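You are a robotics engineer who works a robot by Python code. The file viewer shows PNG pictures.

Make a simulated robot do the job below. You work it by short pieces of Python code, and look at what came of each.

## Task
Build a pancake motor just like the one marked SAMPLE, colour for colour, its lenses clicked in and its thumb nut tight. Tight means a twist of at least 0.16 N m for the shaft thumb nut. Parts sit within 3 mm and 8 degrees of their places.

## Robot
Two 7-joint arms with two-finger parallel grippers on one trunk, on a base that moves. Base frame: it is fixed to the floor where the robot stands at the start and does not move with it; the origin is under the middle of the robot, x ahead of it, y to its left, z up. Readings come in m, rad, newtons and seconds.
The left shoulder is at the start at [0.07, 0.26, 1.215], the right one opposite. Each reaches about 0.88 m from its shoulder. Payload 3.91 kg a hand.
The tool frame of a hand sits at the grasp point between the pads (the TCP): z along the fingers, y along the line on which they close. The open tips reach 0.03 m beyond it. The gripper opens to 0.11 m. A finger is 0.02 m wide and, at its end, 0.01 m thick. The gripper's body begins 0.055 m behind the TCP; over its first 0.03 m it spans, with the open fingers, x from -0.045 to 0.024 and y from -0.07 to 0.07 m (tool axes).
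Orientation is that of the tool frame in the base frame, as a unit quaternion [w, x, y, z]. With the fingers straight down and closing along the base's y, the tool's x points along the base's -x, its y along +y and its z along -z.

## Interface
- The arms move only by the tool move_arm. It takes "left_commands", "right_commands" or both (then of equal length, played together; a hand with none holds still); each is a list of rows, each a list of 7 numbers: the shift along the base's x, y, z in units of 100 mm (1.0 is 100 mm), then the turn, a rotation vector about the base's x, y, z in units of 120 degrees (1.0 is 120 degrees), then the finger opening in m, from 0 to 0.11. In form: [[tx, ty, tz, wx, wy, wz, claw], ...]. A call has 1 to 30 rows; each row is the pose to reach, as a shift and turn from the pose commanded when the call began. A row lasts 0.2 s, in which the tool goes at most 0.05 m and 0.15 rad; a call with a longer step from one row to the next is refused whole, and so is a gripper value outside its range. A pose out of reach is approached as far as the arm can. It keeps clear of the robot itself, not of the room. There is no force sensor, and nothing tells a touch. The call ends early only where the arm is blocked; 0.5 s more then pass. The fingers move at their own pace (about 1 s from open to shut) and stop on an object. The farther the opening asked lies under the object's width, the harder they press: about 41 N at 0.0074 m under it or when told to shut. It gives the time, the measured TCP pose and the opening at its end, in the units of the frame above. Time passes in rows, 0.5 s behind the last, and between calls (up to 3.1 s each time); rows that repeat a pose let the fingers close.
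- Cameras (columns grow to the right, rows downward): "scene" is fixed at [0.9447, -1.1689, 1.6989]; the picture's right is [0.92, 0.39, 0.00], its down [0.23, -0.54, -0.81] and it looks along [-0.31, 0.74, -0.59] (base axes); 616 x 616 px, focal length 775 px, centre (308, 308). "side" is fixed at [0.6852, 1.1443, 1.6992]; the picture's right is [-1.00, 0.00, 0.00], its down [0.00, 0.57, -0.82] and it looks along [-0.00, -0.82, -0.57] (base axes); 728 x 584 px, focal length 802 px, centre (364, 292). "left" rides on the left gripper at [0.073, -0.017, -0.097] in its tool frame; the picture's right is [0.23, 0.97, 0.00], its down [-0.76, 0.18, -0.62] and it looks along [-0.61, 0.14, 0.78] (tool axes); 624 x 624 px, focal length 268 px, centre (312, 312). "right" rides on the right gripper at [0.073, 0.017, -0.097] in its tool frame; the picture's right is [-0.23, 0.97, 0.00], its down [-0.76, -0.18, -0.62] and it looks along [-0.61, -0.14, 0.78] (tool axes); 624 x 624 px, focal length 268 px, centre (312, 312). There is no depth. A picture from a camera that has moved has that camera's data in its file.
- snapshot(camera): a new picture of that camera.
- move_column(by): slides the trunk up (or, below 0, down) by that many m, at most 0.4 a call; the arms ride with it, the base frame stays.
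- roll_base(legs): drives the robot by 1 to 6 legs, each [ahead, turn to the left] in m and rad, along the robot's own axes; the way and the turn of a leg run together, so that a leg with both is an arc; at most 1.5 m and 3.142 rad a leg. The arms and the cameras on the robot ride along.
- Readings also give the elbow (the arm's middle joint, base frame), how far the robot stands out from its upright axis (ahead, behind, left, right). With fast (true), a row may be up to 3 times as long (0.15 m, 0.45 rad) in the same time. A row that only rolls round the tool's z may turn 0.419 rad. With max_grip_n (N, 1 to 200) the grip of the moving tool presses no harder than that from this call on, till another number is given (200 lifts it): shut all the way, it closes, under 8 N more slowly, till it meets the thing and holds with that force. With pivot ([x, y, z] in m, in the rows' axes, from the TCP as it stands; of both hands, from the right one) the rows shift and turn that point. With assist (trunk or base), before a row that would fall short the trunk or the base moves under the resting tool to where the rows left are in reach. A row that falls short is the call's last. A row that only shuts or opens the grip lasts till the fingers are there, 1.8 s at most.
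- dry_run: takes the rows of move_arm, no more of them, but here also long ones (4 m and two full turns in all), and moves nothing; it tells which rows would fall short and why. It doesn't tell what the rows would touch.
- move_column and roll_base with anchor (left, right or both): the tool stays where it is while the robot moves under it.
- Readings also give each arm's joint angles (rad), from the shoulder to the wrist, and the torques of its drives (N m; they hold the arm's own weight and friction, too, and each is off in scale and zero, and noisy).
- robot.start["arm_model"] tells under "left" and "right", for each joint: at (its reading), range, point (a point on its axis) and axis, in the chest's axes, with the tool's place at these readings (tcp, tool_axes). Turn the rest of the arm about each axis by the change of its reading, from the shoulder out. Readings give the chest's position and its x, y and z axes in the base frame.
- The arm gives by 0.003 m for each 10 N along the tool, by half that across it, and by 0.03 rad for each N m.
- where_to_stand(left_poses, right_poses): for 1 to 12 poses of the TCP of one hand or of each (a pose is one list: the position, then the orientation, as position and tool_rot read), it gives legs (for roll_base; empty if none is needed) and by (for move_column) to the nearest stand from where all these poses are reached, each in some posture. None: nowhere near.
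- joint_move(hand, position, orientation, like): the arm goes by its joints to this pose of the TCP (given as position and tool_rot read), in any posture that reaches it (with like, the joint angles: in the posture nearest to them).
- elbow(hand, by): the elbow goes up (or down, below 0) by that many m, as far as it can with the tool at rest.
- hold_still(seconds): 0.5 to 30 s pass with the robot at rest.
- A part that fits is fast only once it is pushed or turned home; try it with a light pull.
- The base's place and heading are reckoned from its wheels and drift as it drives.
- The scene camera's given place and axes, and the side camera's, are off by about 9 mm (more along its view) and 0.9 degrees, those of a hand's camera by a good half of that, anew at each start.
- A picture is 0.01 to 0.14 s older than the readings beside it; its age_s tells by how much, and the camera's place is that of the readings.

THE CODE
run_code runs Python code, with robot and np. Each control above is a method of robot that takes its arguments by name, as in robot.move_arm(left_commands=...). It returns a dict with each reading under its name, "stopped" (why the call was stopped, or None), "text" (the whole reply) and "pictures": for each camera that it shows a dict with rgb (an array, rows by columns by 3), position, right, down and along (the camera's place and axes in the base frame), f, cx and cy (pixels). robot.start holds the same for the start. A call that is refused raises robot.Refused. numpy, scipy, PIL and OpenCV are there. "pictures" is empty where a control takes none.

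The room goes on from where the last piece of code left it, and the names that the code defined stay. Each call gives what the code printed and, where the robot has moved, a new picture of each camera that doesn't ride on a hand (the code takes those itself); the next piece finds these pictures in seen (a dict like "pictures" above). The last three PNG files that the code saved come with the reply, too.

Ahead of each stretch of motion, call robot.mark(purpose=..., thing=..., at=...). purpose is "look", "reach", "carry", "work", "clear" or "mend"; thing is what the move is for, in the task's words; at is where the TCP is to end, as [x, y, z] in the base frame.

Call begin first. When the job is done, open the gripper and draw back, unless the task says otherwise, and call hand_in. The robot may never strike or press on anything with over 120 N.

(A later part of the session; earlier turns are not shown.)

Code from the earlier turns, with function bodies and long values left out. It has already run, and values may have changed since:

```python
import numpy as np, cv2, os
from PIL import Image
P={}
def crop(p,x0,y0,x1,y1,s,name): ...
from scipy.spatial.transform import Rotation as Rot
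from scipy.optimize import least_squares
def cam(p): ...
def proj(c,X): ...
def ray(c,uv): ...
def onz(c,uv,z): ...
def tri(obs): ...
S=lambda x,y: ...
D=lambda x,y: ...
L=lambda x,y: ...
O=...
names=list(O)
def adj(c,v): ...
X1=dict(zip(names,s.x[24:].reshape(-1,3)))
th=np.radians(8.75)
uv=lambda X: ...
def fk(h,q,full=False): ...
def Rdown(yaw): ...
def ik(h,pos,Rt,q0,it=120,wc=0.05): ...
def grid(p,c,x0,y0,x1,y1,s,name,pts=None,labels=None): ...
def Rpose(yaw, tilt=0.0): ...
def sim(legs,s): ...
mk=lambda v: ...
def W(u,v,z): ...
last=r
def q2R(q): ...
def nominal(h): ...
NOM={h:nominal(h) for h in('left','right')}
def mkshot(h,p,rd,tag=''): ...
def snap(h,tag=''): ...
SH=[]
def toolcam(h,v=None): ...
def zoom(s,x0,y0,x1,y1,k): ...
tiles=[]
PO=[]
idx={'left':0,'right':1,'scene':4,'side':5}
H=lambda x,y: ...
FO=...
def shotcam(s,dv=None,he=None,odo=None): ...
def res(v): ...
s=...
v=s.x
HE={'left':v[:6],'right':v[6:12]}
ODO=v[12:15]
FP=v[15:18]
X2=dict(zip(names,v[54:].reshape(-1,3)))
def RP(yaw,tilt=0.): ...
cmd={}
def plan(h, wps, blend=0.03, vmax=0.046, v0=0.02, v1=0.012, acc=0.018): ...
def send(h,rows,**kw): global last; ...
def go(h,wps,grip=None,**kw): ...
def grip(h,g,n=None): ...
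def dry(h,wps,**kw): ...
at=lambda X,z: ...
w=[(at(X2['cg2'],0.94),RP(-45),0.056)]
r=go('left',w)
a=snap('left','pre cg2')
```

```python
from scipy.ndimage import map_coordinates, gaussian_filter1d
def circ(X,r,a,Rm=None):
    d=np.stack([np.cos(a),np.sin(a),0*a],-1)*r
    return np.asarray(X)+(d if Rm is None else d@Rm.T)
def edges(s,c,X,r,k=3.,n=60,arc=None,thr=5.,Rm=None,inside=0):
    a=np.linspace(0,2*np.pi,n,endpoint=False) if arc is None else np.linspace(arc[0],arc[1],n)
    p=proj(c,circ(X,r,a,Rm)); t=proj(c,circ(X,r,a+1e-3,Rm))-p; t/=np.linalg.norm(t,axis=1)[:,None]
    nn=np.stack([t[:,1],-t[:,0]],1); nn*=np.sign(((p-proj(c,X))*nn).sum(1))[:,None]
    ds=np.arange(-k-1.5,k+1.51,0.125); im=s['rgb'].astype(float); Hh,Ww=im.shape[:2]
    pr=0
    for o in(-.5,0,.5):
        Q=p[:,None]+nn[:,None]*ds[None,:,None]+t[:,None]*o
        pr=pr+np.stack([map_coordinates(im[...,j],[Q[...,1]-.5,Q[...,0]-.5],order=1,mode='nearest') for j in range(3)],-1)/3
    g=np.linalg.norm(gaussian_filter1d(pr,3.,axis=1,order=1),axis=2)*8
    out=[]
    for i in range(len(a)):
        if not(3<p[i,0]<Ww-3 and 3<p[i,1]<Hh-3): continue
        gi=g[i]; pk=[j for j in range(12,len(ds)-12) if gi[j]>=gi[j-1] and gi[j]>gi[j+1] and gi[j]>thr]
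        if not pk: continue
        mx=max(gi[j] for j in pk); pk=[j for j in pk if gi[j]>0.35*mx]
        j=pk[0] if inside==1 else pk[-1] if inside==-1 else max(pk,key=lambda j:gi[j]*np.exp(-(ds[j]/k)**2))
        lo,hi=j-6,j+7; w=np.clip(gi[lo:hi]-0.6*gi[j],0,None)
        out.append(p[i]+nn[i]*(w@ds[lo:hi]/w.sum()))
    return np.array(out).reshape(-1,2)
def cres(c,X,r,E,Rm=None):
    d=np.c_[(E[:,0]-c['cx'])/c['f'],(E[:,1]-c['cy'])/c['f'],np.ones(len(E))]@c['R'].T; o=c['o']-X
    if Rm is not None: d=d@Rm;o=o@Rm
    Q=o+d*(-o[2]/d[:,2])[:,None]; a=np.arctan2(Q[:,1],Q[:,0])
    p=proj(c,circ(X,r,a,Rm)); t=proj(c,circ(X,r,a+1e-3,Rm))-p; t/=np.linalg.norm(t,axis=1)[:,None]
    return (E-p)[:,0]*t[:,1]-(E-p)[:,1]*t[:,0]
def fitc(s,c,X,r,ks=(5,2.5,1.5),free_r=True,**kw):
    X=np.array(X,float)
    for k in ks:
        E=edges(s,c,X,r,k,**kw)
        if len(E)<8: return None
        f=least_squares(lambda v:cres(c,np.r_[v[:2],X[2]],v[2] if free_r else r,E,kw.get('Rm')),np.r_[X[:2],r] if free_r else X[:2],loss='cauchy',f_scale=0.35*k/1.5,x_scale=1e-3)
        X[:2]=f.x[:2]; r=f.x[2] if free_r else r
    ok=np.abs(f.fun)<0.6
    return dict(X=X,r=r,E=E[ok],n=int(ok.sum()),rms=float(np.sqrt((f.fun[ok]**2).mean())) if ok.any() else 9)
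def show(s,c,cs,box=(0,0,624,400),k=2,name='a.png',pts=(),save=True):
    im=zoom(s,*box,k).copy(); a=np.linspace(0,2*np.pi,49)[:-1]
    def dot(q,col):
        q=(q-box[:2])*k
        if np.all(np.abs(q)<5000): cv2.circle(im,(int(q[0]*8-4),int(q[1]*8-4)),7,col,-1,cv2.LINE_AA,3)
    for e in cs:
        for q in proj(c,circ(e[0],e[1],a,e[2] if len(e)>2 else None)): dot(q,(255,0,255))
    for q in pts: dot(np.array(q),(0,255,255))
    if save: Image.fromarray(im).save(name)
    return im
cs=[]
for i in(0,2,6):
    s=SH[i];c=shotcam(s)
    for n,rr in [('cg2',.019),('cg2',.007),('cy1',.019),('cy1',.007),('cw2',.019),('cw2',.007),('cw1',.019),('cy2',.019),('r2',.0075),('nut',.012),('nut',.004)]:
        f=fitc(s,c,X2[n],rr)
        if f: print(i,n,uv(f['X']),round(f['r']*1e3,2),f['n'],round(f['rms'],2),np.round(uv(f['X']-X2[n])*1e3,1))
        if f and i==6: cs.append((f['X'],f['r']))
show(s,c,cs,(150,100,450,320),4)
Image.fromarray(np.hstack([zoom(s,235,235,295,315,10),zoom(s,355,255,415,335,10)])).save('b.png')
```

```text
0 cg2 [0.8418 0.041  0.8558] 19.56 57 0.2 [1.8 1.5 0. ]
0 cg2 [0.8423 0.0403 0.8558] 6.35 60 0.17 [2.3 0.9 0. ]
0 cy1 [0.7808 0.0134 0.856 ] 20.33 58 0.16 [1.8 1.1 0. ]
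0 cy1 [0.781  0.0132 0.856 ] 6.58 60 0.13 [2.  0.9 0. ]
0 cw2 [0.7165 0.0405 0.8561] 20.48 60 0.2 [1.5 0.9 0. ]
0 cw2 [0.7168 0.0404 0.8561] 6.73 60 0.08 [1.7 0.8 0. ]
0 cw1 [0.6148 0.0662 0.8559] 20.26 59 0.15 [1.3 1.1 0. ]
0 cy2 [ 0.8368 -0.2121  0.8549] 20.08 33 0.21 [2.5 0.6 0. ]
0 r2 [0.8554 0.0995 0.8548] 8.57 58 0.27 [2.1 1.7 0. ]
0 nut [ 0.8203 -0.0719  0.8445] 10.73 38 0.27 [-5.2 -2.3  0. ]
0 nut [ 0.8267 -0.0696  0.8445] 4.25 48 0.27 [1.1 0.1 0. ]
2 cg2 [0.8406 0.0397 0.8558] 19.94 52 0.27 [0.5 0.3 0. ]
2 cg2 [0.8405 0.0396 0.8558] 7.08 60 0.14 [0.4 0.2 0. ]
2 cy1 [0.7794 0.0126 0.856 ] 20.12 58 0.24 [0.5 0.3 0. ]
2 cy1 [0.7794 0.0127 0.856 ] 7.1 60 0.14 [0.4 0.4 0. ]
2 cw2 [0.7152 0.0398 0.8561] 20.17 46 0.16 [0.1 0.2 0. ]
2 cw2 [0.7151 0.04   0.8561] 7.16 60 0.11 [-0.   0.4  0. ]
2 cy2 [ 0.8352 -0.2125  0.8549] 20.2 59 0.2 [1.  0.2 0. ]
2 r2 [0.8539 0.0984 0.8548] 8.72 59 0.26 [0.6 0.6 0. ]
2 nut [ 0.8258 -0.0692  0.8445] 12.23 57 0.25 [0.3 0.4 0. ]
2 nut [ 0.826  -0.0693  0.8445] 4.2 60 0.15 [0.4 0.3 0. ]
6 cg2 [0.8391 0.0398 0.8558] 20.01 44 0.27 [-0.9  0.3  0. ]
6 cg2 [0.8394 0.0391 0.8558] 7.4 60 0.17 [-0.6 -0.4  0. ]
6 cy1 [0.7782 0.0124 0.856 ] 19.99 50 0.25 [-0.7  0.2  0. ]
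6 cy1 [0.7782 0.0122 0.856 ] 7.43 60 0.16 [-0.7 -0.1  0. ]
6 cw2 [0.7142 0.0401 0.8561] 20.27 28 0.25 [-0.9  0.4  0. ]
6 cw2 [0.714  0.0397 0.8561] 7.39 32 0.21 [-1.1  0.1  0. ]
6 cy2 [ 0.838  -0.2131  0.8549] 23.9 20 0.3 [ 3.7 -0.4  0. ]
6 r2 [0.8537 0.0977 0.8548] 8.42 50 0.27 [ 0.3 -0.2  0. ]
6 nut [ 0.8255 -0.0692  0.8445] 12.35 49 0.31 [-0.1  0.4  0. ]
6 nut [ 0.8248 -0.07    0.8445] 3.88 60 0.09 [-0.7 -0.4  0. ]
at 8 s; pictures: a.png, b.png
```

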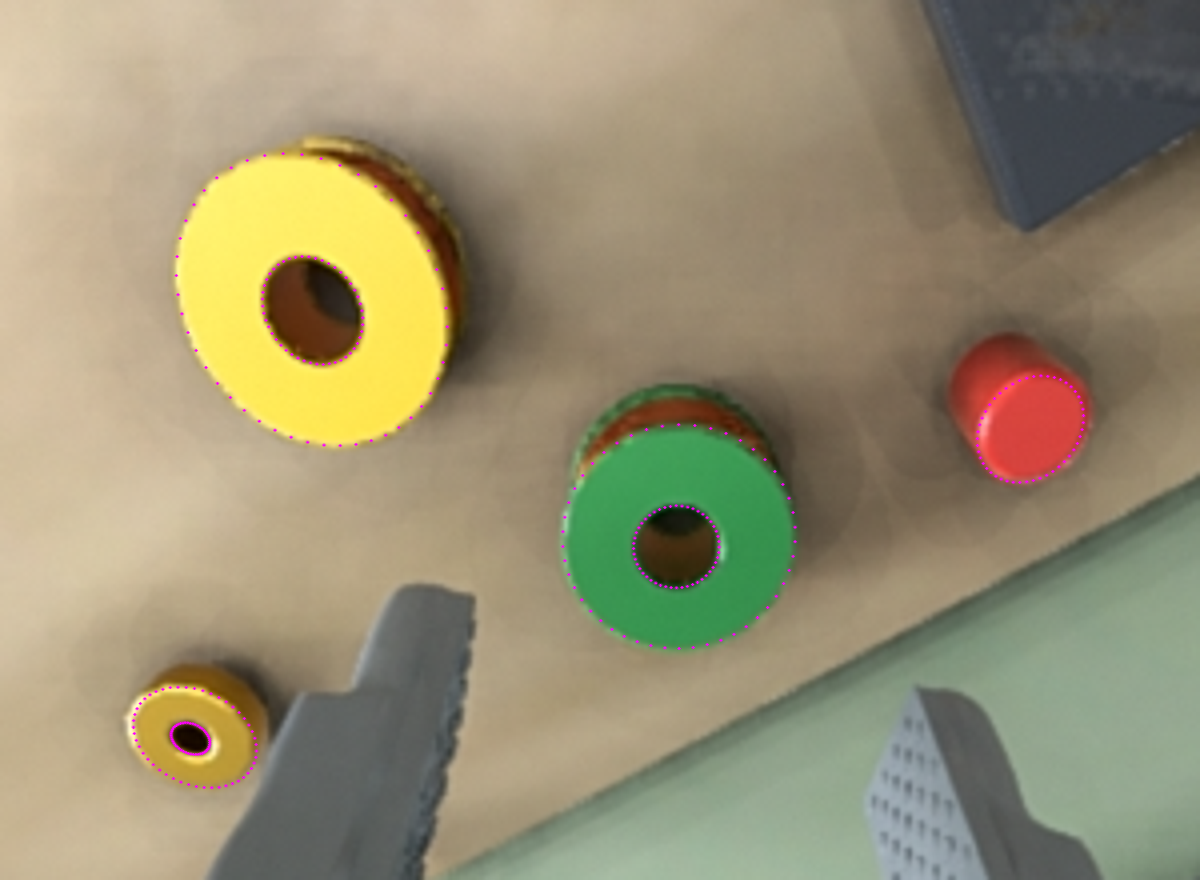

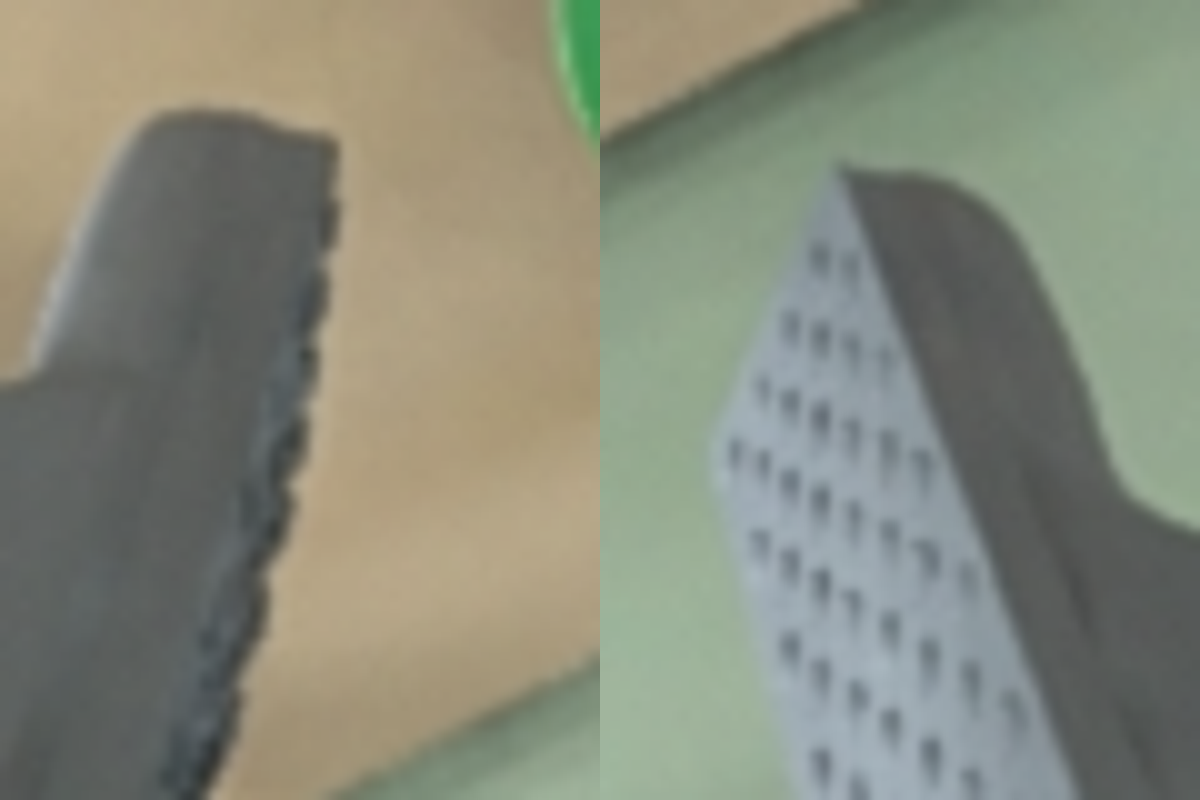

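```python
FO+=[(6,1,-1,(269.0,248.6)),(6,1,1,(378.7,270.8)),(6,-1,1,(365.5,300.0))]
OB={(i,n):(np.array(p),0.7) for i,n,p in PO}
XM=dict(X2)
def addc(i,n,r,sig=0.2,minn=40,**kw):
    s=SH[i];c=shotcam(s); f=fitc(s,c,XM[n],r,**kw)
    if f and f['n']>=minn and abs(f['r']-r)<max(0.0012,0.1*r): OB[(i,n)]=(proj(c,f['X']),sig); return f
    print('miss',i,n,None if not f else (f['n'],f['r']))
for i,ns in [(0,['cg1','cw1','cw2','cy1','cg2']),(2,['cg2','cy1','cw2','cy2']),(6,['cg2','cy1']),(4,['cg1','cw1','cw2','cy1','cg2','cy2']),(5,['cg1','cw1','cw2','cy1','cg2','cy2'])]:
    for n in ns: addc(i,n,0.007,ks=(3,2,1.5))
addc(6,'cw2',0.0074,0.4,25)
for i in(2,6): addc(i,'nut',0.004,ks=(2,1.5)); addc(i,'r2',0.0085,0.4)
addc(2,'snut',0.004,ks=(2,1.5)); addc(0,'snut',0.004,ks=(2,1.5))
OB[(6,'plB')]=(H(149,622),1.5); del OB[(6,'plB')]
from scipy.sparse import lil_matrix
EQZ=[['cg1','cw1','cw2','cy1','cg2','cy2'],['b1','b2','b3','b4','r1','r2','r3','r4'],['boardA','boardB','boardC','boardD'],['plA','plB','plC','plD']]
def BA(verbose=True):
    global HE,ODO,FP
    sh=sorted({i for i,n in OB}); nm=sorted({n for i,n in OB}); si={i:k for k,i in enumerate(sh)}; ni={n:k for k,n in enumerate(nm)}
    by={i:[n for j,n in OB if j==i] for i in sh}
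    arr={i:(np.array([ni[n] for n in by[i]]),np.array([OB[(i,n)][0] for n in by[i]]),np.array([OB[(i,n)][1] for n in by[i]])[:,None]) for i in sh}
    o1=18;o2=18+6*len(sh); Xp=np.array([XM[n] for n in nm])
    def res(v):
        he={'left':v[:6],'right':v[6:12]}; od=v[12:15]; fp=v[15:18]; dv=v[o1:o2].reshape(-1,6); X=v[o2:].reshape(-1,3); r=[]
        for i in sh:
            k,p,sg=arr[i]; r.append(((proj(shotcam(SH[i],dv[si[i]],he.get(SH[i]['h']),od),X[k])-p)/sg).ravel())
        tc={h:toolcam(h,he[h]) for h in he}
        for i,sx,sy,p in FO:
            s=SH[i]; r.append((proj(tc[s['h']],[sx*fp[0],sy*(s['gap']/2+fp[1]),fp[2]])-p)/0.4)
        sg=np.r_[[.003]*3,[.005]*3]
        r+=[v[:6]/sg,v[6:12]/sg,od/[.01,.01,.02],(fp-[.01,0,.03])/[.001,.001,.0007],((X-Xp)/0.02).ravel()]
        for i in sh: r.append(dv[si[i]]/(np.r_[[.0004]*3,[.001]*3] if SH[i]['h'] in NOM else np.r_[[.006]*3,[.01]*3]))
        for g in EQZ:
            z=np.array([X[ni[n],2] for n in g if n in ni])
            if len(z): r.append((z-z.mean())/0.0002)
        return np.concatenate(r)
    v0=np.r_[HE['left'],HE['right'],ODO,FP,np.concatenate([SH[i].get('dv',np.zeros(6)) for i in sh]),Xp.ravel()]
    s=least_squares(res,v0,loss='soft_l1',f_scale=1.5,x_scale=0.001,max_nfev=15); v=s.x
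    HE={'left':v[:6],'right':v[6:12]}; ODO=v[12:15]; FP=v[15:18]
    for i in sh: SH[i]['dv']=v[o1+6*si[i]:o1+6*si[i]+6]
    for n in nm: XM[n]=v[o2+3*ni[n]:o2+3*ni[n]+3]
    sd=np.sqrt(np.diag(np.linalg.inv(s.jac.T@s.jac)))
    print('cost',round(s.cost,1),'n',len(s.fun),'\nHE',v[:12]*1e3,'\nsd',sd[:12]*1e3,'\nodo',ODO,'fp',FP)
    if verbose:
        for i in sh:
            k,p,sg=arr[i]; e=proj(shotcam(SH[i]),v[o2:].reshape(-1,3)[k])-p
            print(i,SH[i]['tag'],np.round(SH[i]['dv']*1e3,1),[(n,np.round(x,1).tolist()) for n,x,g in zip(by[i],e,sg) if np.abs(x).max()>2.2*g[0]])
    return {n:sd[o2+3*ni[n]:o2+3*ni[n]+3] for n in nm}
sd=BA()
for n in ['cg2','cy1','cw2','r2','b2','nut','brg','snut','boardA','plA','shaft','pg2']: print(n,uv(XM[n]),sd[n]*1e3)
```

```text
cost 44.8 n 462 
HE [-2.2383 -3.4436  4.1787  2.6602  2.3385  8.2847  0.6746 -2.3257  0.5482  4.7336 -2.6702 -2.121 ] 
sd [0.4851 0.3659 0.8927 1.9015 1.9568 1.6603 0.5449 0.4593 0.8879 2.6327 2.8929 1.7328] 
odo [-0.0011  0.0008  0.0054] fp [0.0097 0.0007 0.03  ]
0 start [-0.1  0.1 -0.1  0.3  0.1 -0.2] [('cy2', [1.8, 2.8])]
1 start [ 0.1 -0.1  0.1 -0.1 -0.3 -0.3] []
2 stand [-0.3 -0.2 -0.1 -0.7  0.2  0. ] []
3 stand [-0.1  0.1  0.   0.3  0.2 -0.1] []
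4 fixed [ 3.1 -7.4 -0.2 -3.2 -2.  -9.8] []
5 fixed [  1.7   8.1   5.    1.3  -4.2 -10.4] []
6 pre cg2 [ 0.5  0.   0.  -0.1 -0.2  0.6] []
cg2 [0.8398 0.0391 0.8562] [0.5988 0.3966 1.0242]
cy1 [0.7789 0.0122 0.8561] [0.5719 0.394  1.0229]
cw2 [0.7148 0.0395 0.8562] [0.6097 0.4232 1.0218]
r2 [0.8539 0.0974 0.8542] [0.6877 0.5141 1.1068]
b2 [0.8545 0.198  0.8542] [1.1268 1.4513 1.1103]
nut [ 0.8253 -0.0697  0.8447] [0.6001 0.483  1.1281]
brg [0.8582 0.2421 0.8421] [0.946  1.0925 1.4221]
snut [0.7399 0.1973 0.9341] [0.676  0.5912 1.0839]
boardA [ 0.5526 -0.5726  0.8284] [1.1111 1.101  1.2318]
plA [ 0.5679 -0.1982  0.845 ] [0.9157 1.1151 1.178 ]
shaft [ 0.6964 -0.2882  0.926 ] [1.1413 1.7193 1.4687]
pg2 [ 0.7466 -0.3163  0.8712] [1.1571 1.6697 1.5217]
at 8 s; pictures: none, as the robot has not moved
```

```python
def tpose(s):
    dv=s.get('dv',np.zeros(6)); return s['p']+dv[:3],Rot.from_rotvec(dv[3:]).as_matrix()@s['R']
s=SH[6]; off=tpose(s)[0]-cmd['left']['p']; print(uv(off)*1e3)
go('left',[(at(XM['cg2'],0.866)-off*0.8,None,None)])
b=snap('left','down cg2')
grip('left',0.0,18)
a=snap('left','hold cg2')
Image.fromarray(np.hstack([zoom(b,230,160,430,360,3),zoom(a,230,160,430,360,3)])).save('a.png')
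crop(a,0,0,624,400,2,'b.png')
```

```text
[-0.9376 -0.1989 -0.5354]
left 4 rows t 9.2 uv [0.8406 0.0392 0.8664] err mm [-2.5 -0.7  0.1] mrad [ 1.  2. -0.] gap 0.0558 q [ 1.71  0.37 -2.2   1.41 -1.02  0.22  1.83] cz 1.2135
left 1 rows t 10.7 uv [0.8406 0.0392 0.8664] err mm [-2.9 -0.8 -0.3] mrad [ 1.  2. -0.] gap 0.0386 q [ 1.71  0.38 -2.2   1.41 -1.02  0.22  1.83] cz 1.2134
at 11 s; pictures: scene, side, a.png, b.png
```

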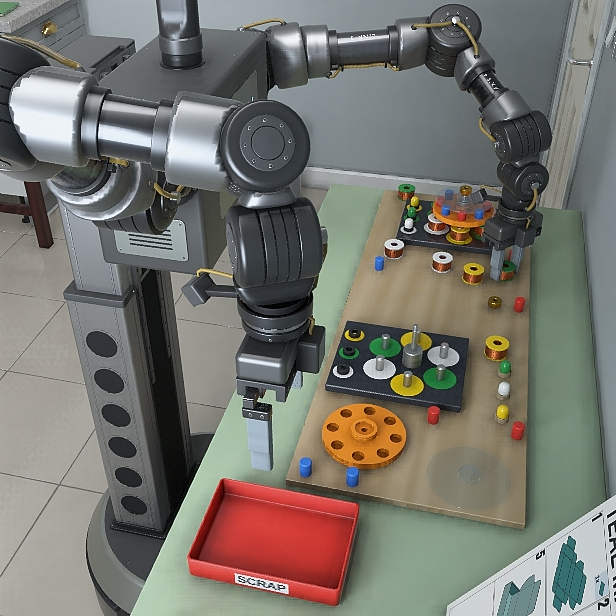

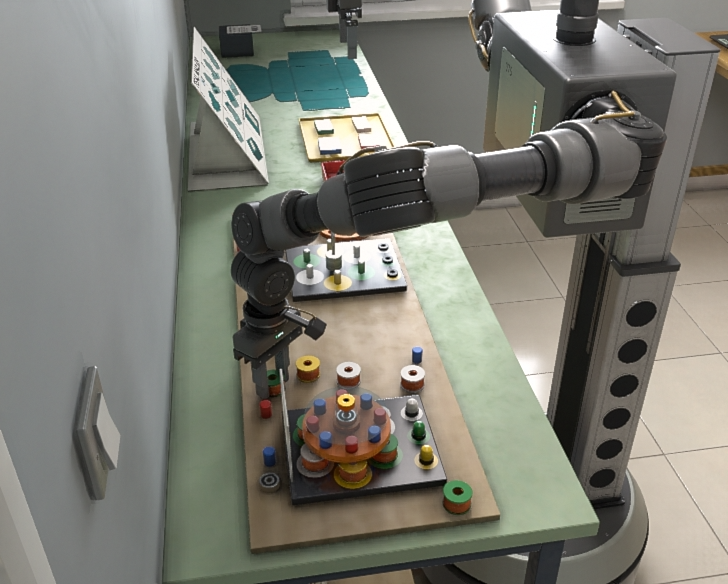

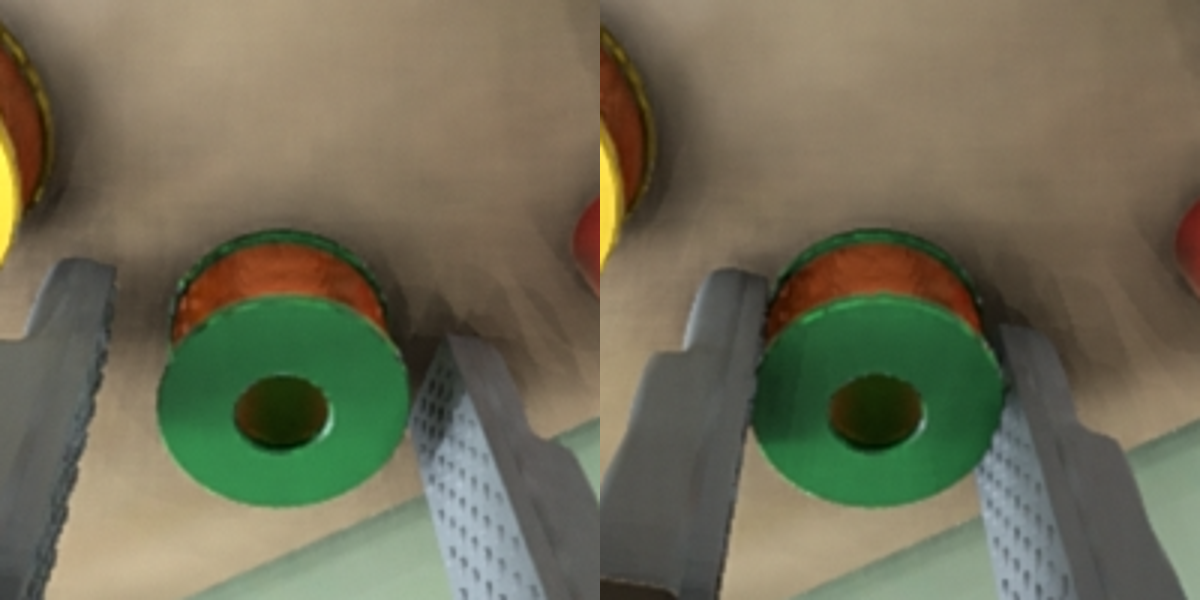

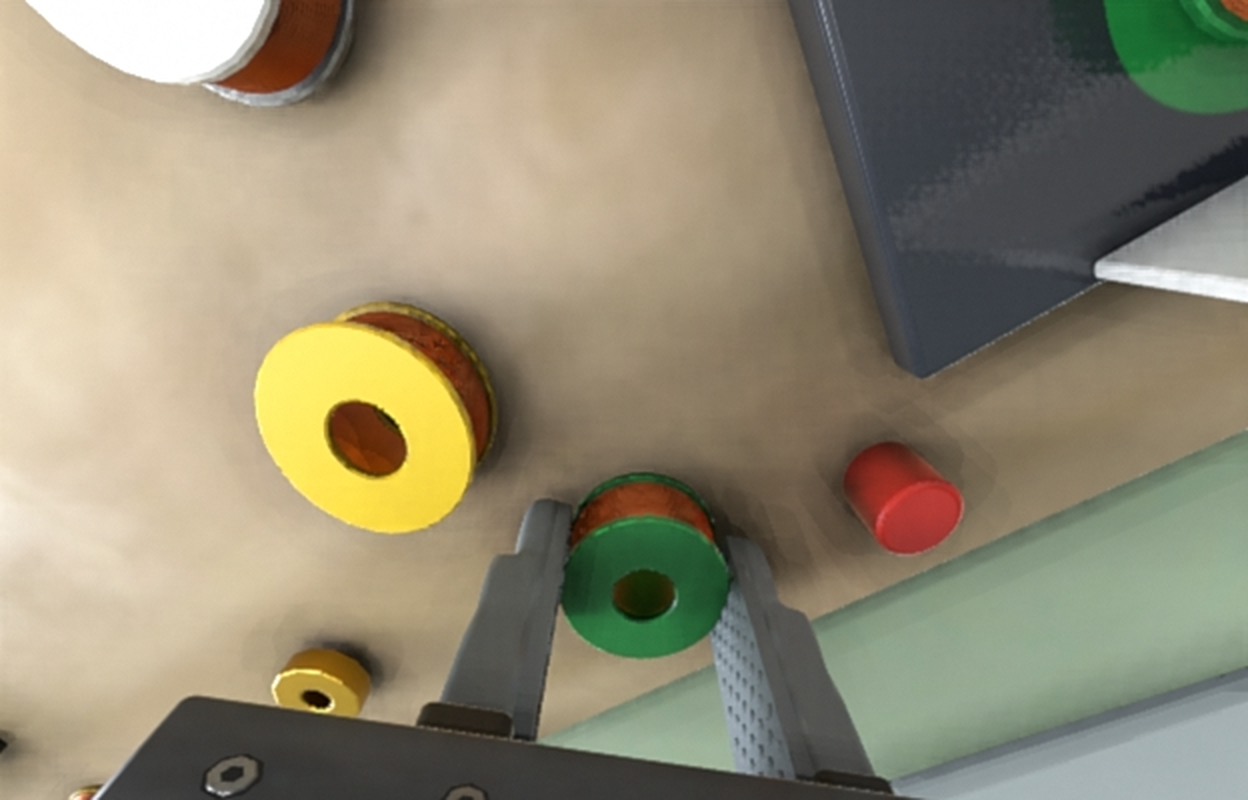

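```python
for i in(7,8):
    addc(i,'cy1',0.0075,ks=(4,2,1.5)); addc(i,'r2',0.0085,0.5); addc(i,'nut',0.004,0.4,ks=(3,1.5),minn=30)
addc(7,'cg2',0.0075,ks=(4,2,1.5))
sd=BA()
for n in ['cg2','cy1','cw2','r2','nut','boardA','plA','shaft','pg2']: print(n,uv(XM[n]),sd[n]*1e3)
for i in (6,7,8): print(uv(SH[i]['p1']),uv(SH[i]['p2']),uv(tpose(SH[i])[0]))
s=SH[8]; tc=toolcam('left'); zt=tpose(s)[0][2]-XM['cg2'][2]; print(zt)
for rr in(0.0075,0.02):
    f=fitc(s,tc,[0,0,zt],rr); print(f['X']*1e3,f['r'],f['n'],f['rms'])
robot.mark(purpose='carry',thing='green coil',at=at(XM['pg2'],0.883).tolist())
go('left',[(at(cmd['left']['p'],0.96),None,None),(at(XM['pg2'],0.975)+W(0.002,0.0,0),None,None)],blend=0.06)
a=snap('left','hover pg2'); crop(a,0,0,624,400,2,'a.png')
```

```text
cost 50.7 n 488 
HE [-2.5132 -3.3508  4.1057  3.2388  3.9634  8.1977  0.6026 -2.6763  0.5043  2.8319 -2.4096 -2.9674] 
sd [0.4711 0.3436 0.8881 1.6965 1.8896 1.6387 0.5394 0.4222 0.8873 2.4132 2.8406 1.7128] 
odo [-0.0009  0.0005  0.0058] fp [0.0097 0.0007 0.0299]
0 start [-0.1  0.1  0.1  0.2 -0.  -0.2] [('cy2', [1.7, 2.8])]
1 start [ 0.1 -0.1  0.1 -0.2 -0.4 -0.3] []
2 stand [-0.7 -0.1 -0.1 -0.5  0.4  0.3] []
3 stand [-0.1  0.2  0.1  0.4  0.2 -0. ] []
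4 fixed [ 1.8 -5.5 -0.8 -3.2 -2.3 -9.8] []
5 fixed [  1.6   6.5   3.7   0.8  -3.7 -10.4] []
6 pre cg2 [-0.2 -0.2  0.4 -0.3  0.1  1. ] []
7 down cg2 [ 0.4  0.  -0.2  0.  -0.1 -0.2] []
8 hold cg2 [ 0.4  0.  -0.3  0.1 -0.1 -0.2] []
cg2 [0.8389 0.039  0.8569] [0.4701 0.2694 0.9477]
cy1 [0.7782 0.0122 0.8569] [0.4494 0.3007 0.9423]
cw2 [0.7142 0.0394 0.857 ] [0.4804 0.3442 0.9493]
r2 [0.853  0.0977 0.8551] [0.5554 0.3577 1.0163]
nut [ 0.8246 -0.0696  0.8454] [0.483  0.3923 0.9833]
boardA [ 0.5524 -0.5721  0.8292] [1.0892 1.0574 1.1648]
plA [ 0.5677 -0.1981  0.8458] [0.8614 1.0463 1.1114]
shaft [ 0.696  -0.2878  0.9267] [1.1107 1.692  1.4331]
pg2 [ 0.746  -0.3158  0.8719] [1.1228 1.6377 1.477 ]
[0.8381 0.0387 0.9392] [0.8391 0.0399 0.9397] [0.8384 0.0392 0.9398]
[0.838  0.0386 0.8665] [0.8381 0.038  0.8667] [0.8385 0.0382 0.8664]
[0.8377 0.0384 0.8661] [0.8379 0.0378 0.8664] [0.8382 0.038  0.8659]
0.009079955069226209
[ 0.4947 -0.2098  9.08  ] 0.007271876129114925 46 0.25709164052796707
[ 1.186  -0.1131  9.08  ] 0.019922041723836804 49 0.27341943273638486
left 12 rows t 13.6 uv [ 0.748  -0.3158  0.975 ] err mm [-0.  -0.8 -0.2] mrad [ 3.  1. -0.] gap 0.0386 q [ 1.83 -0.34 -1.94  1.19 -1.24  0.39  2.34] cz 1.2159
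at 14 s; pictures: scene, side, a.png
```

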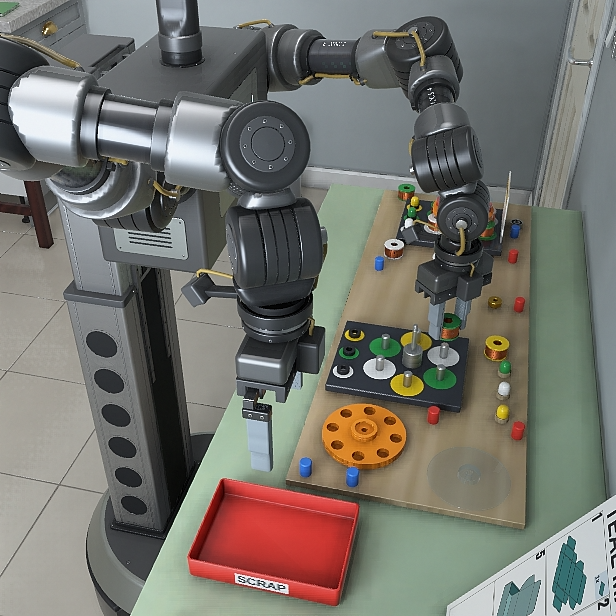

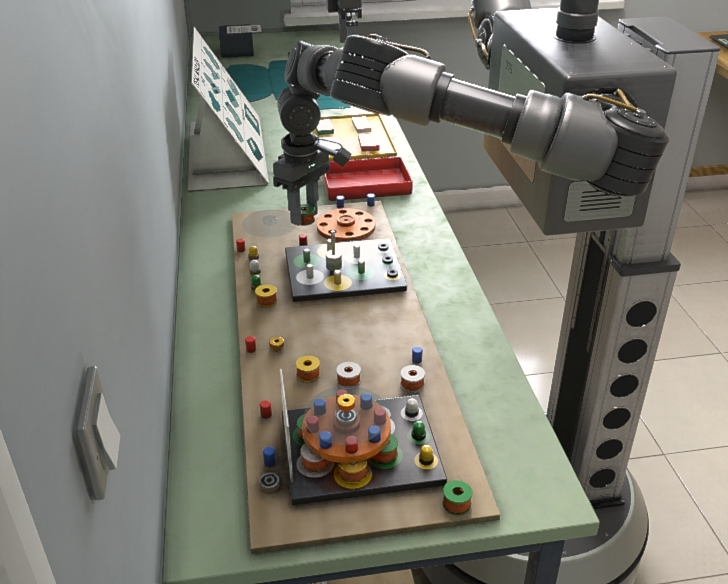

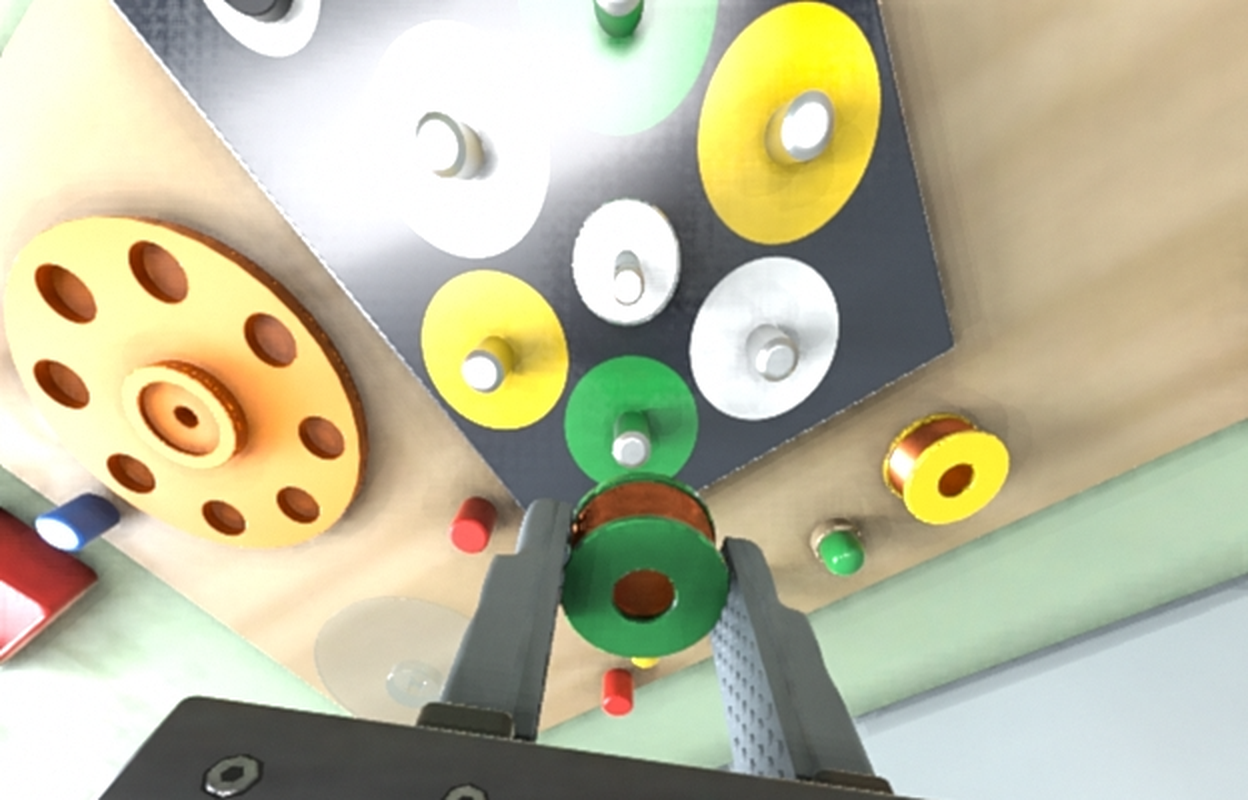

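```python
ks=['g1','w1','y1','g2','w2','y2']
for k in ks: XM['d'+k]=at(XM['p'+k],0.846)
s=SH[9]; c=shotcam(s); cs=[]
for k in ks:
    for i in (9,4,5,0):
        f=fitc(SH[i],shotcam(SH[i]),XM['d'+k],0.027,ks=(5,2.5,1.5) if i==9 else (3,2,1.5),n=80)
        if f: print(i,'d'+k,uv(f['X']),round(f['r']*1e3,2),f['n'],round(f['rms'],2))
        if f and i==9: cs.append((f['X'],f['r']))
    f=fitc(s,c,XM['p'+k],0.005,ks=(3,2,1.5))
    if f: print('   p'+k,uv(f['X']),round(f['r']*1e3,2),f['n'],round(f['rms'],2)); cs.append((f['X'],f['r']))
show(s,c,cs,(190,0,450,270),4.5)
```

```text
9 dg1 [ 0.646  -0.2599  0.846 ] 27.73 23 0.1
4 dg1 [ 0.646  -0.2571  0.846 ] 27.14 72 0.14
5 dg1 [ 0.6464 -0.2629  0.846 ] 29.6 43 0.25
0 dg1 [ 0.6476 -0.2599  0.846 ] 27.3 53 0.1
9 dw1 [ 0.6462 -0.3179  0.846 ] 27.59 46 0.18
4 dw1 [ 0.646  -0.3154  0.846 ] 27.2 76 0.14
5 dw1 [ 0.6501 -0.3175  0.846 ] 26.09 25 0.24
   pw1 [ 0.6457 -0.3175  0.871 ] 5.78 25 0.24
9 dy1 [ 0.6967 -0.3471  0.846 ] 27.32 80 0.08
4 dy1 [ 0.6963 -0.3446  0.846 ] 27.11 79 0.12
5 dy1 [ 0.6918 -0.3496  0.846 ] 31.07 37 0.3
   py1 [ 0.6964 -0.347   0.8723] 5.26 45 0.25
9 dg2 [ 0.747  -0.3181  0.846 ] 27.22 71 0.14
4 dg2 [ 0.7466 -0.3157  0.846 ] 27.08 77 0.15
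5 dg2 [ 0.7463 -0.3186  0.846 ] 26.85 58 0.13
0 dg2 [ 0.7483 -0.3177  0.846 ] 27.28 48 0.2
   pg2 [ 0.7463 -0.3165  0.8719] 5.97 33 0.25
9 dw2 [ 0.7472 -0.2601  0.846 ] 27.31 80 0.1
4 dw2 [ 0.7466 -0.2574  0.846 ] 27.13 75 0.15
5 dw2 [ 0.7463 -0.2601  0.846 ] 27.1 77 0.12
0 dw2 [ 0.7483 -0.2595  0.846 ] 27.41 76 0.1
   pw2 [ 0.7471 -0.2589  0.8722] 5.64 38 0.29
9 dy2 [ 0.697  -0.2307  0.846 ] 27.32 73 0.09
4 dy2 [ 0.6964 -0.2285  0.846 ] 27.23 68 0.19
5 dy2 [ 0.6958 -0.2311  0.846 ] 27.14 69 0.14
0 dy2 [ 0.6979 -0.2306  0.846 ] 27.39 75 0.12
   py2 [ 0.6969 -0.2309  0.872 ] 4.69 45 0.25
at 14 s; pictures: a.png
```

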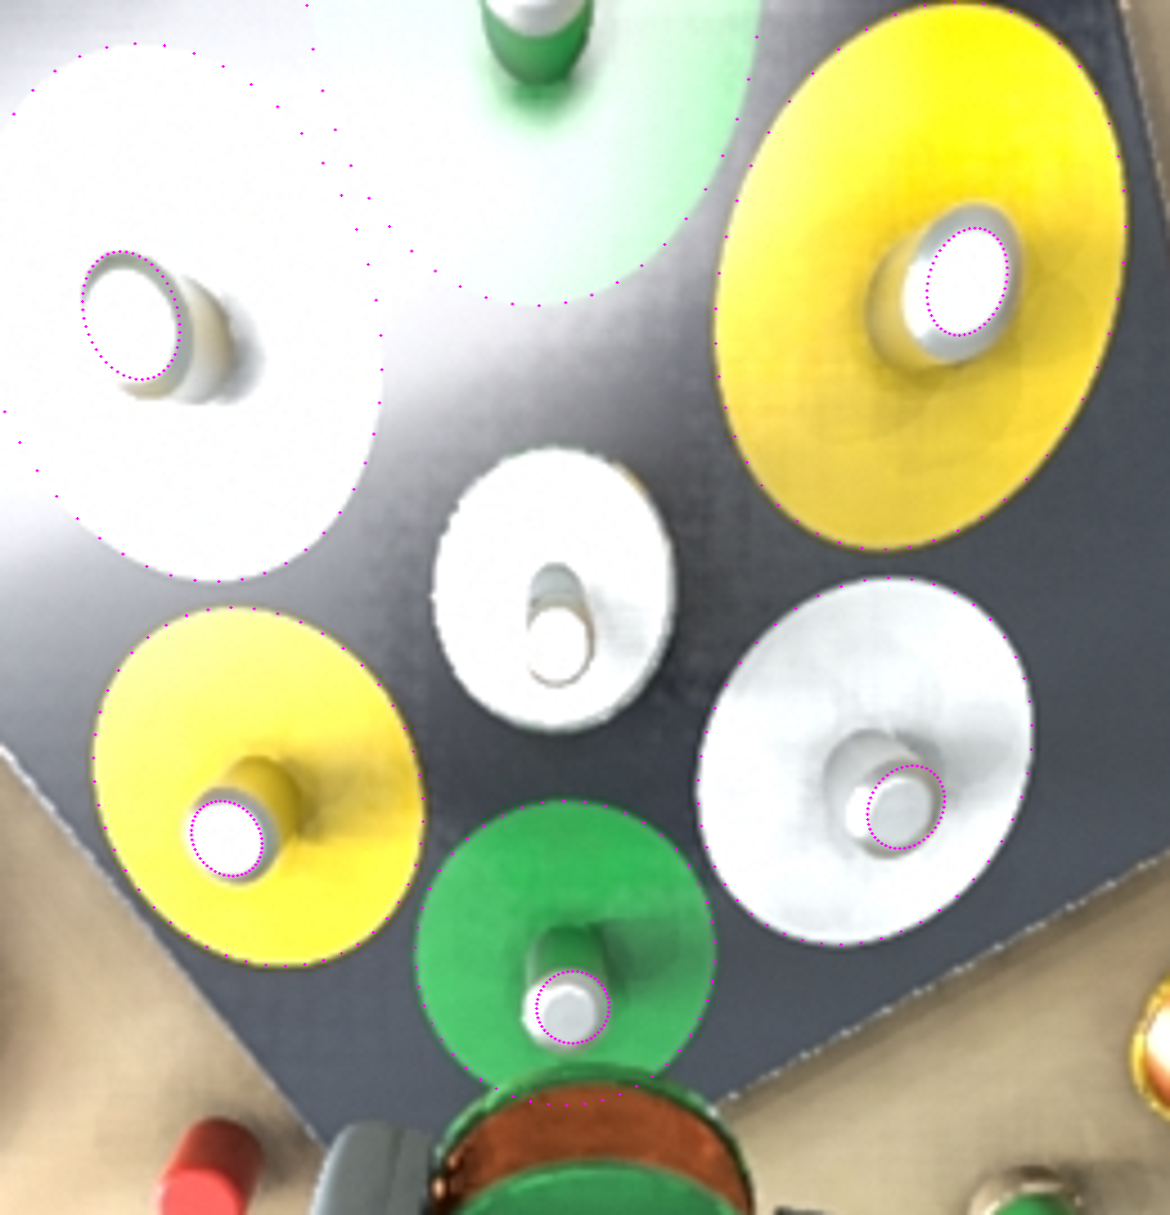

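```python
for k in ks:
    addc(9,'d'+k,0.0272,0.15 if k not in('g1','w1') else 0.5,20,n=80)
    addc(4,'d'+k,0.0271,0.2,60,ks=(3,2,1.5),n=80)
for k in('g2','w2','y2'): addc(5,'d'+k,0.0271,0.25,50,ks=(3,2,1.5),n=80)
for k in('g1','w2','y2'): addc(0,'d'+k,0.0273,0.25,50,ks=(3,2,1.5),n=80)
addc(9,'cy2',0.0073,ks=(4,2,1.5))
Z=lambda x,y:np.array([190+x/4.5,y/4.5])
for n,p in dict(py1=(226,839),pg2=(569,1013),pw2=(900,812),py2=(967,282),shaft=(557,644)).items(): OB[(9,n)]=(Z(*p),0.4)
OB[(9,'rotor')]=(H(186,417),0.5); OB[(9,'r3')]=(H(470,533),0.7); OB[(9,'r4')]=(H(617,701),0.7);OB[(9,'b4')]=(H(58,531),0.9)
for (i,n) in list(OB):
    if OB[(i,n)][1]==0.7 and i in(0,1,4,5): OB[(i,n)]=(OB[(i,n)][0],1.0)
del OB[(0,'cy2')]
EQZ+=[['d'+k for k in ks],['p'+k for k in ks]]
sd=BA()
for n in ['cy1','cy2','boardA','plA','shaft','rotor']+['d'+k for k in ks]+['p'+k for k in ks]: print(n,uv(XM[n]),sd[n]*1e3)
tc=toolcam('left'); zt=tpose(SH[8])[0][2]-XM['cg2'][2]; print(zt)
for i in(8,9):
    f=fitc(SH[i],tc,[0,0,zt],0.0075); print(f['X']*1e3,f['r'],f['n'],f['rms'])
    E=edges(SH[i],tc,f['X']+[0,0,0.027],0.02,3,arc=(-0.9,0.7),inside=-1)
    g=least_squares(lambda v:cres(tc,np.r_[f['X'][:2],v[0]],0.02,E),[zt+0.027],loss='cauchy',f_scale=.3); print('height',g.x-zt,g.fun.std())
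print(uv(tpose(SH[9])[0]-cmd['left']['p'])*1e3)
```

```text
Traceback (most recent call last):
  File "code20", line 3, in <module>
    addc(9,'d'+k,0.0272,0.15 if k not in('g1','w1') else 0.5,20,n=80)
    ~~~~^^^^^^^^^^^^^^^^^^^^^^^^^^^^^^^^^^^^^^^^^^^^^^^^^^^^^^^^^^^^^
TypeError: addc() got multiple values for argument 'n'
at 14 s; pictures: none, as the robot has not moved
```

```python
def addc(i,nm,r,sig=0.2,minn=40,**kw):
    s=SH[i];c=shotcam(s); f=fitc(s,c,XM[nm],r,**kw)
    if f and f['n']>=minn and abs(f['r']-r)<max(0.0012,0.1*r): OB[(i,nm)]=(proj(c,f['X']),sig); return f
    print('miss',i,nm,None if not f else (f['n'],f['r']))
for k in ks:
    addc(9,'d'+k,0.0272,0.15 if k not in('g1','w1') else 0.5,20,n=80)
    addc(4,'d'+k,0.0271,0.2,60,ks=(3,2,1.5),n=80)
for k in('g2','w2','y2'): addc(5,'d'+k,0.0271,0.25,50,ks=(3,2,1.5),n=80)
for k in('g1','w2','y2'): addc(0,'d'+k,0.0273,0.25,50,ks=(3,2,1.5),n=80)
addc(9,'cy2',0.0073,ks=(4,2,1.5))
Z=lambda x,y:np.array([190+x/4.5,y/4.5])
for n,p in dict(py1=(226,839),pg2=(569,1013),pw2=(900,812),py2=(967,282),shaft=(557,644)).items(): OB[(9,n)]=(Z(*p),0.4)
OB[(9,'rotor')]=(H(186,417),0.5); OB[(9,'r3')]=(H(470,533),0.7); OB[(9,'r4')]=(H(617,701),0.7);OB[(9,'b4')]=(H(58,531),0.9)
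for (i,n) in list(OB):
    if OB[(i,n)][1]==0.7 and i in(0,1,4,5): OB[(i,n)]=(OB[(i,n)][0],1.0)
del OB[(0,'cy2')]
EQZ+=[['d'+k for k in ks],['p'+k for k in ks]]
sd=BA()
for n in ['cy1','cy2','boardA','plA','shaft','rotor']+['d'+k for k in ks]+['p'+k for k in ks]: print(n,uv(XM[n]),sd[n]*1e3)
tc=toolcam('left'); zt=tpose(SH[8])[0][2]-XM['cg2'][2]; print(zt)
for i in(8,9):
    f=fitc(SH[i],tc,[0,0,zt],0.0075); print(f['X']*1e3,f['r'],f['n'],f['rms'])
    E=edges(SH[i],tc,f['X']+[0,0,0.027],0.02,3,arc=(-0.9,0.7),inside=-1)
    g=least_squares(lambda v:cres(tc,np.r_[f['X'][:2],v[0]],0.02,E),[zt+0.027],loss='cauchy',f_scale=.3); print('height',g.x-zt,g.fun.std())
print(uv(tpose(SH[9])[0]-cmd['left']['p'])*1e3)
```

```text
cost 46.2 n 578 
HE [-2.268  -3.3363  3.8522  3.6191  3.2693  8.1845  0.6833 -2.6396  0.2601  3.0888 -2.0439 -3.2172] 
sd [0.4548 0.2972 0.8739 1.4054 1.789  1.359  0.5123 0.3941 0.8711 2.2431 2.5682 1.7342] 
odo [-0.0018  0.0012  0.0044] fp [0.0097 0.0008 0.0299]
0 start [-0.2  0.1  0.2  0.2 -0.1 -1.1] []
1 start [ 0.1 -0.1  0.1 -0.2 -0.4 -0.4] []
2 stand [-0.6 -0.2  0.  -0.6  0.5  0.5] []
3 stand [-0.1  0.2  0.   0.3  0.3  0.1] []
4 fixed [ 4.3 -6.  -0.5 -3.2 -1.9 -8.6] []
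5 fixed [-0.2  7.5  3.9  0.5 -4.6 -8.8] []
6 pre cg2 [-0.  -0.3  0.3 -0.3  0.   1. ] []
7 down cg2 [ 0.6 -0.1 -0.4 -0.  -0.1 -0.2] []
8 hold cg2 [ 0.5 -0.1 -0.4  0.  -0.1 -0.2] []
9 hover pg2 [-0.3  0.7  0.1  0.1 -0.   0.5] []
cy1 [0.7782 0.0119 0.8567] [0.4402 0.2807 0.9267]
cy2 [ 0.8339 -0.213   0.8567] [0.5062 0.4548 0.9284]
boardA [ 0.5522 -0.5722  0.8291] [0.9357 1.0387 1.2698]
plA [ 0.5669 -0.1984  0.8457] [0.9863 1.1957 1.2227]
shaft [ 0.6965 -0.2882  0.9268] [0.5438 0.5097 1.7338]
rotor [ 0.6472 -0.4646  0.8493] [0.6971 0.8841 1.1477]
dg1 [ 0.646  -0.2591  0.8471] [0.5328 0.5303 0.954 ]
dw1 [ 0.6461 -0.3171  0.8471] [0.5658 0.5967 0.9579]
dy1 [ 0.6964 -0.3462  0.847 ] [0.5449 0.5599 0.9538]
dg2 [ 0.7466 -0.3173  0.847 ] [0.5382 0.5117 0.9508]
dw2 [ 0.7467 -0.2594  0.847 ] [0.5026 0.4649 0.9475]
dy2 [ 0.6966 -0.2302  0.847 ] [0.4913 0.4588 0.947 ]
pg1 [ 0.646  -0.2609  0.8722] [1.4155 2.2943 1.1385]
pw1 [ 0.6462 -0.3173  0.8721] [1.4722 2.3098 1.1392]
py1 [ 0.696  -0.3466  0.8721] [0.5835 0.6488 1.1365]
pg2 [ 0.7464 -0.3168  0.8721] [0.6323 0.5783 1.136 ]
pw2 [ 0.7469 -0.2591  0.8721] [0.5838 0.5216 1.1364]
py2 [ 0.6965 -0.2302  0.8721] [0.5147 0.5174 1.1386]
0.009127386052596886
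[ 0.4366 -0.1674  9.1274] 0.007297622163076846 46 0.2575242980472401
height [0.0247] 1.151076723787175
[ 0.2388 -0.2088  9.1274] 0.007399267322182078 49 0.25605640256211526
height [0.0253] 1.4229181978613339
[-0.4306 -0.1826 -0.3191]
at 14 s; pictures: none, as the robot has not moved
```

```python
def profile(s,c,X,r,a,zs):
    # colour along a vertical line on a cylinder's wall at azimuth a
    p=proj(c,np.array([[X[0]+r*np.cos(a),X[1]+r*np.sin(a),z] for z in zs])); im=s['rgb'].astype(float)
    return np.stack([map_coordinates(im[...,j],[p[:,1]-.5,p[:,0]-.5],order=1) for j in range(3)],-1)
def unwrap(s,c,X,r,z0,z1,k=20,span=1.4):
    a0=np.arctan2(*(c['o']-X)[1::-1]); zs=np.arange(z1,z0,-0.001/k); aa=np.arange(-span,span,0.001/k/max(r,0.008))
    im=np.stack([profile(s,c,X,r,a0+a,zs) for a in aa],1).clip(0,255).astype(np.uint8).copy()
    for z in np.arange(np.ceil(z0*1000),z1*1000):
        y=int((z1*1000-z)*k); cv2.line(im,(0,y),(14 if z%5 else im.shape[1],y),(255,0,255),1)
        if z%5==0: cv2.putText(im,str(int(z)),(16,y-3),0,0.5,(0,255,255),1)
    return im
ims=[unwrap(SH[i],shotcam(SH[i]),XM[n],0.02,0.822,0.862,span=0.6) for i,n in[(7,'cy1'),(7,'cg2'),(9,'cy2')]]
Image.fromarray(np.hstack(ims)).save('a.png')
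```

```text
at 14 s; pictures: a.png
```

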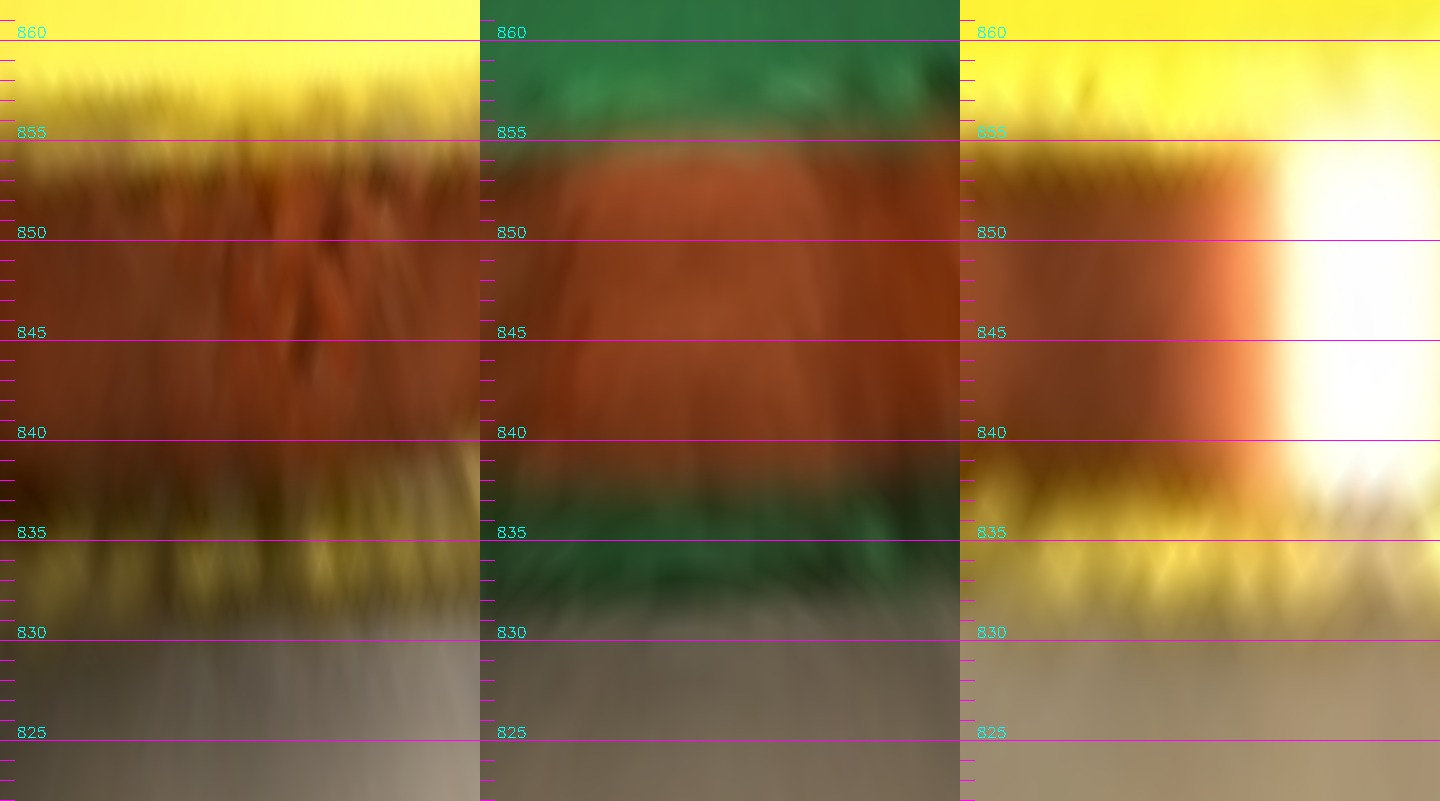

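```python
ZB=0.8307; ZP=0.847
CTR=np.mean([XM['d'+k] for k in ks],0)
s=SH[9]; pt,Rt=tpose(s); held=np.array([0.0003,-0.0002,0.0351])
dlt=at(XM['dg2'],ZP)-(pt+Rt@held); print(uv(dlt)*1e3)
tgt=cmd['left']['p']+dlt-[0,0,0.0004]
go('left',[(tgt+[0,0,0.04],None,None),(tgt,None,None)],blend=0.01,vmax=0.025,v1=0.006,acc=0.007)
a=snap('left','seat pg2'); crop(a,0,0,624,400,2,'a.png'); print(last['left_joint torques'])
f=fitc(a,tc,[0,0,zt],0.0075); print(f['X']*1e3,f['r'],f['n'],f['rms'])
```

```text
[ -0.7023  -1.4403 -92.5811]
left 6 rows t 15.0 uv [ 0.7473 -0.3173  0.882 ] err mm [-1.3 -1.2  0.4] mrad [ 3.  1. -0.] gap 0.0386 q [ 1.66 -0.38 -2.05  1.12 -1.14  0.29  2.32] cz 1.2157
[17.86, -2.42, 6.27, -4.78, 0.3, 0.36, -0.12]
[-0.4759 -1.016   9.1274] 0.006447294797886355 39 0.2577115507282295
at 15 s; pictures: scene, side, a.png
```

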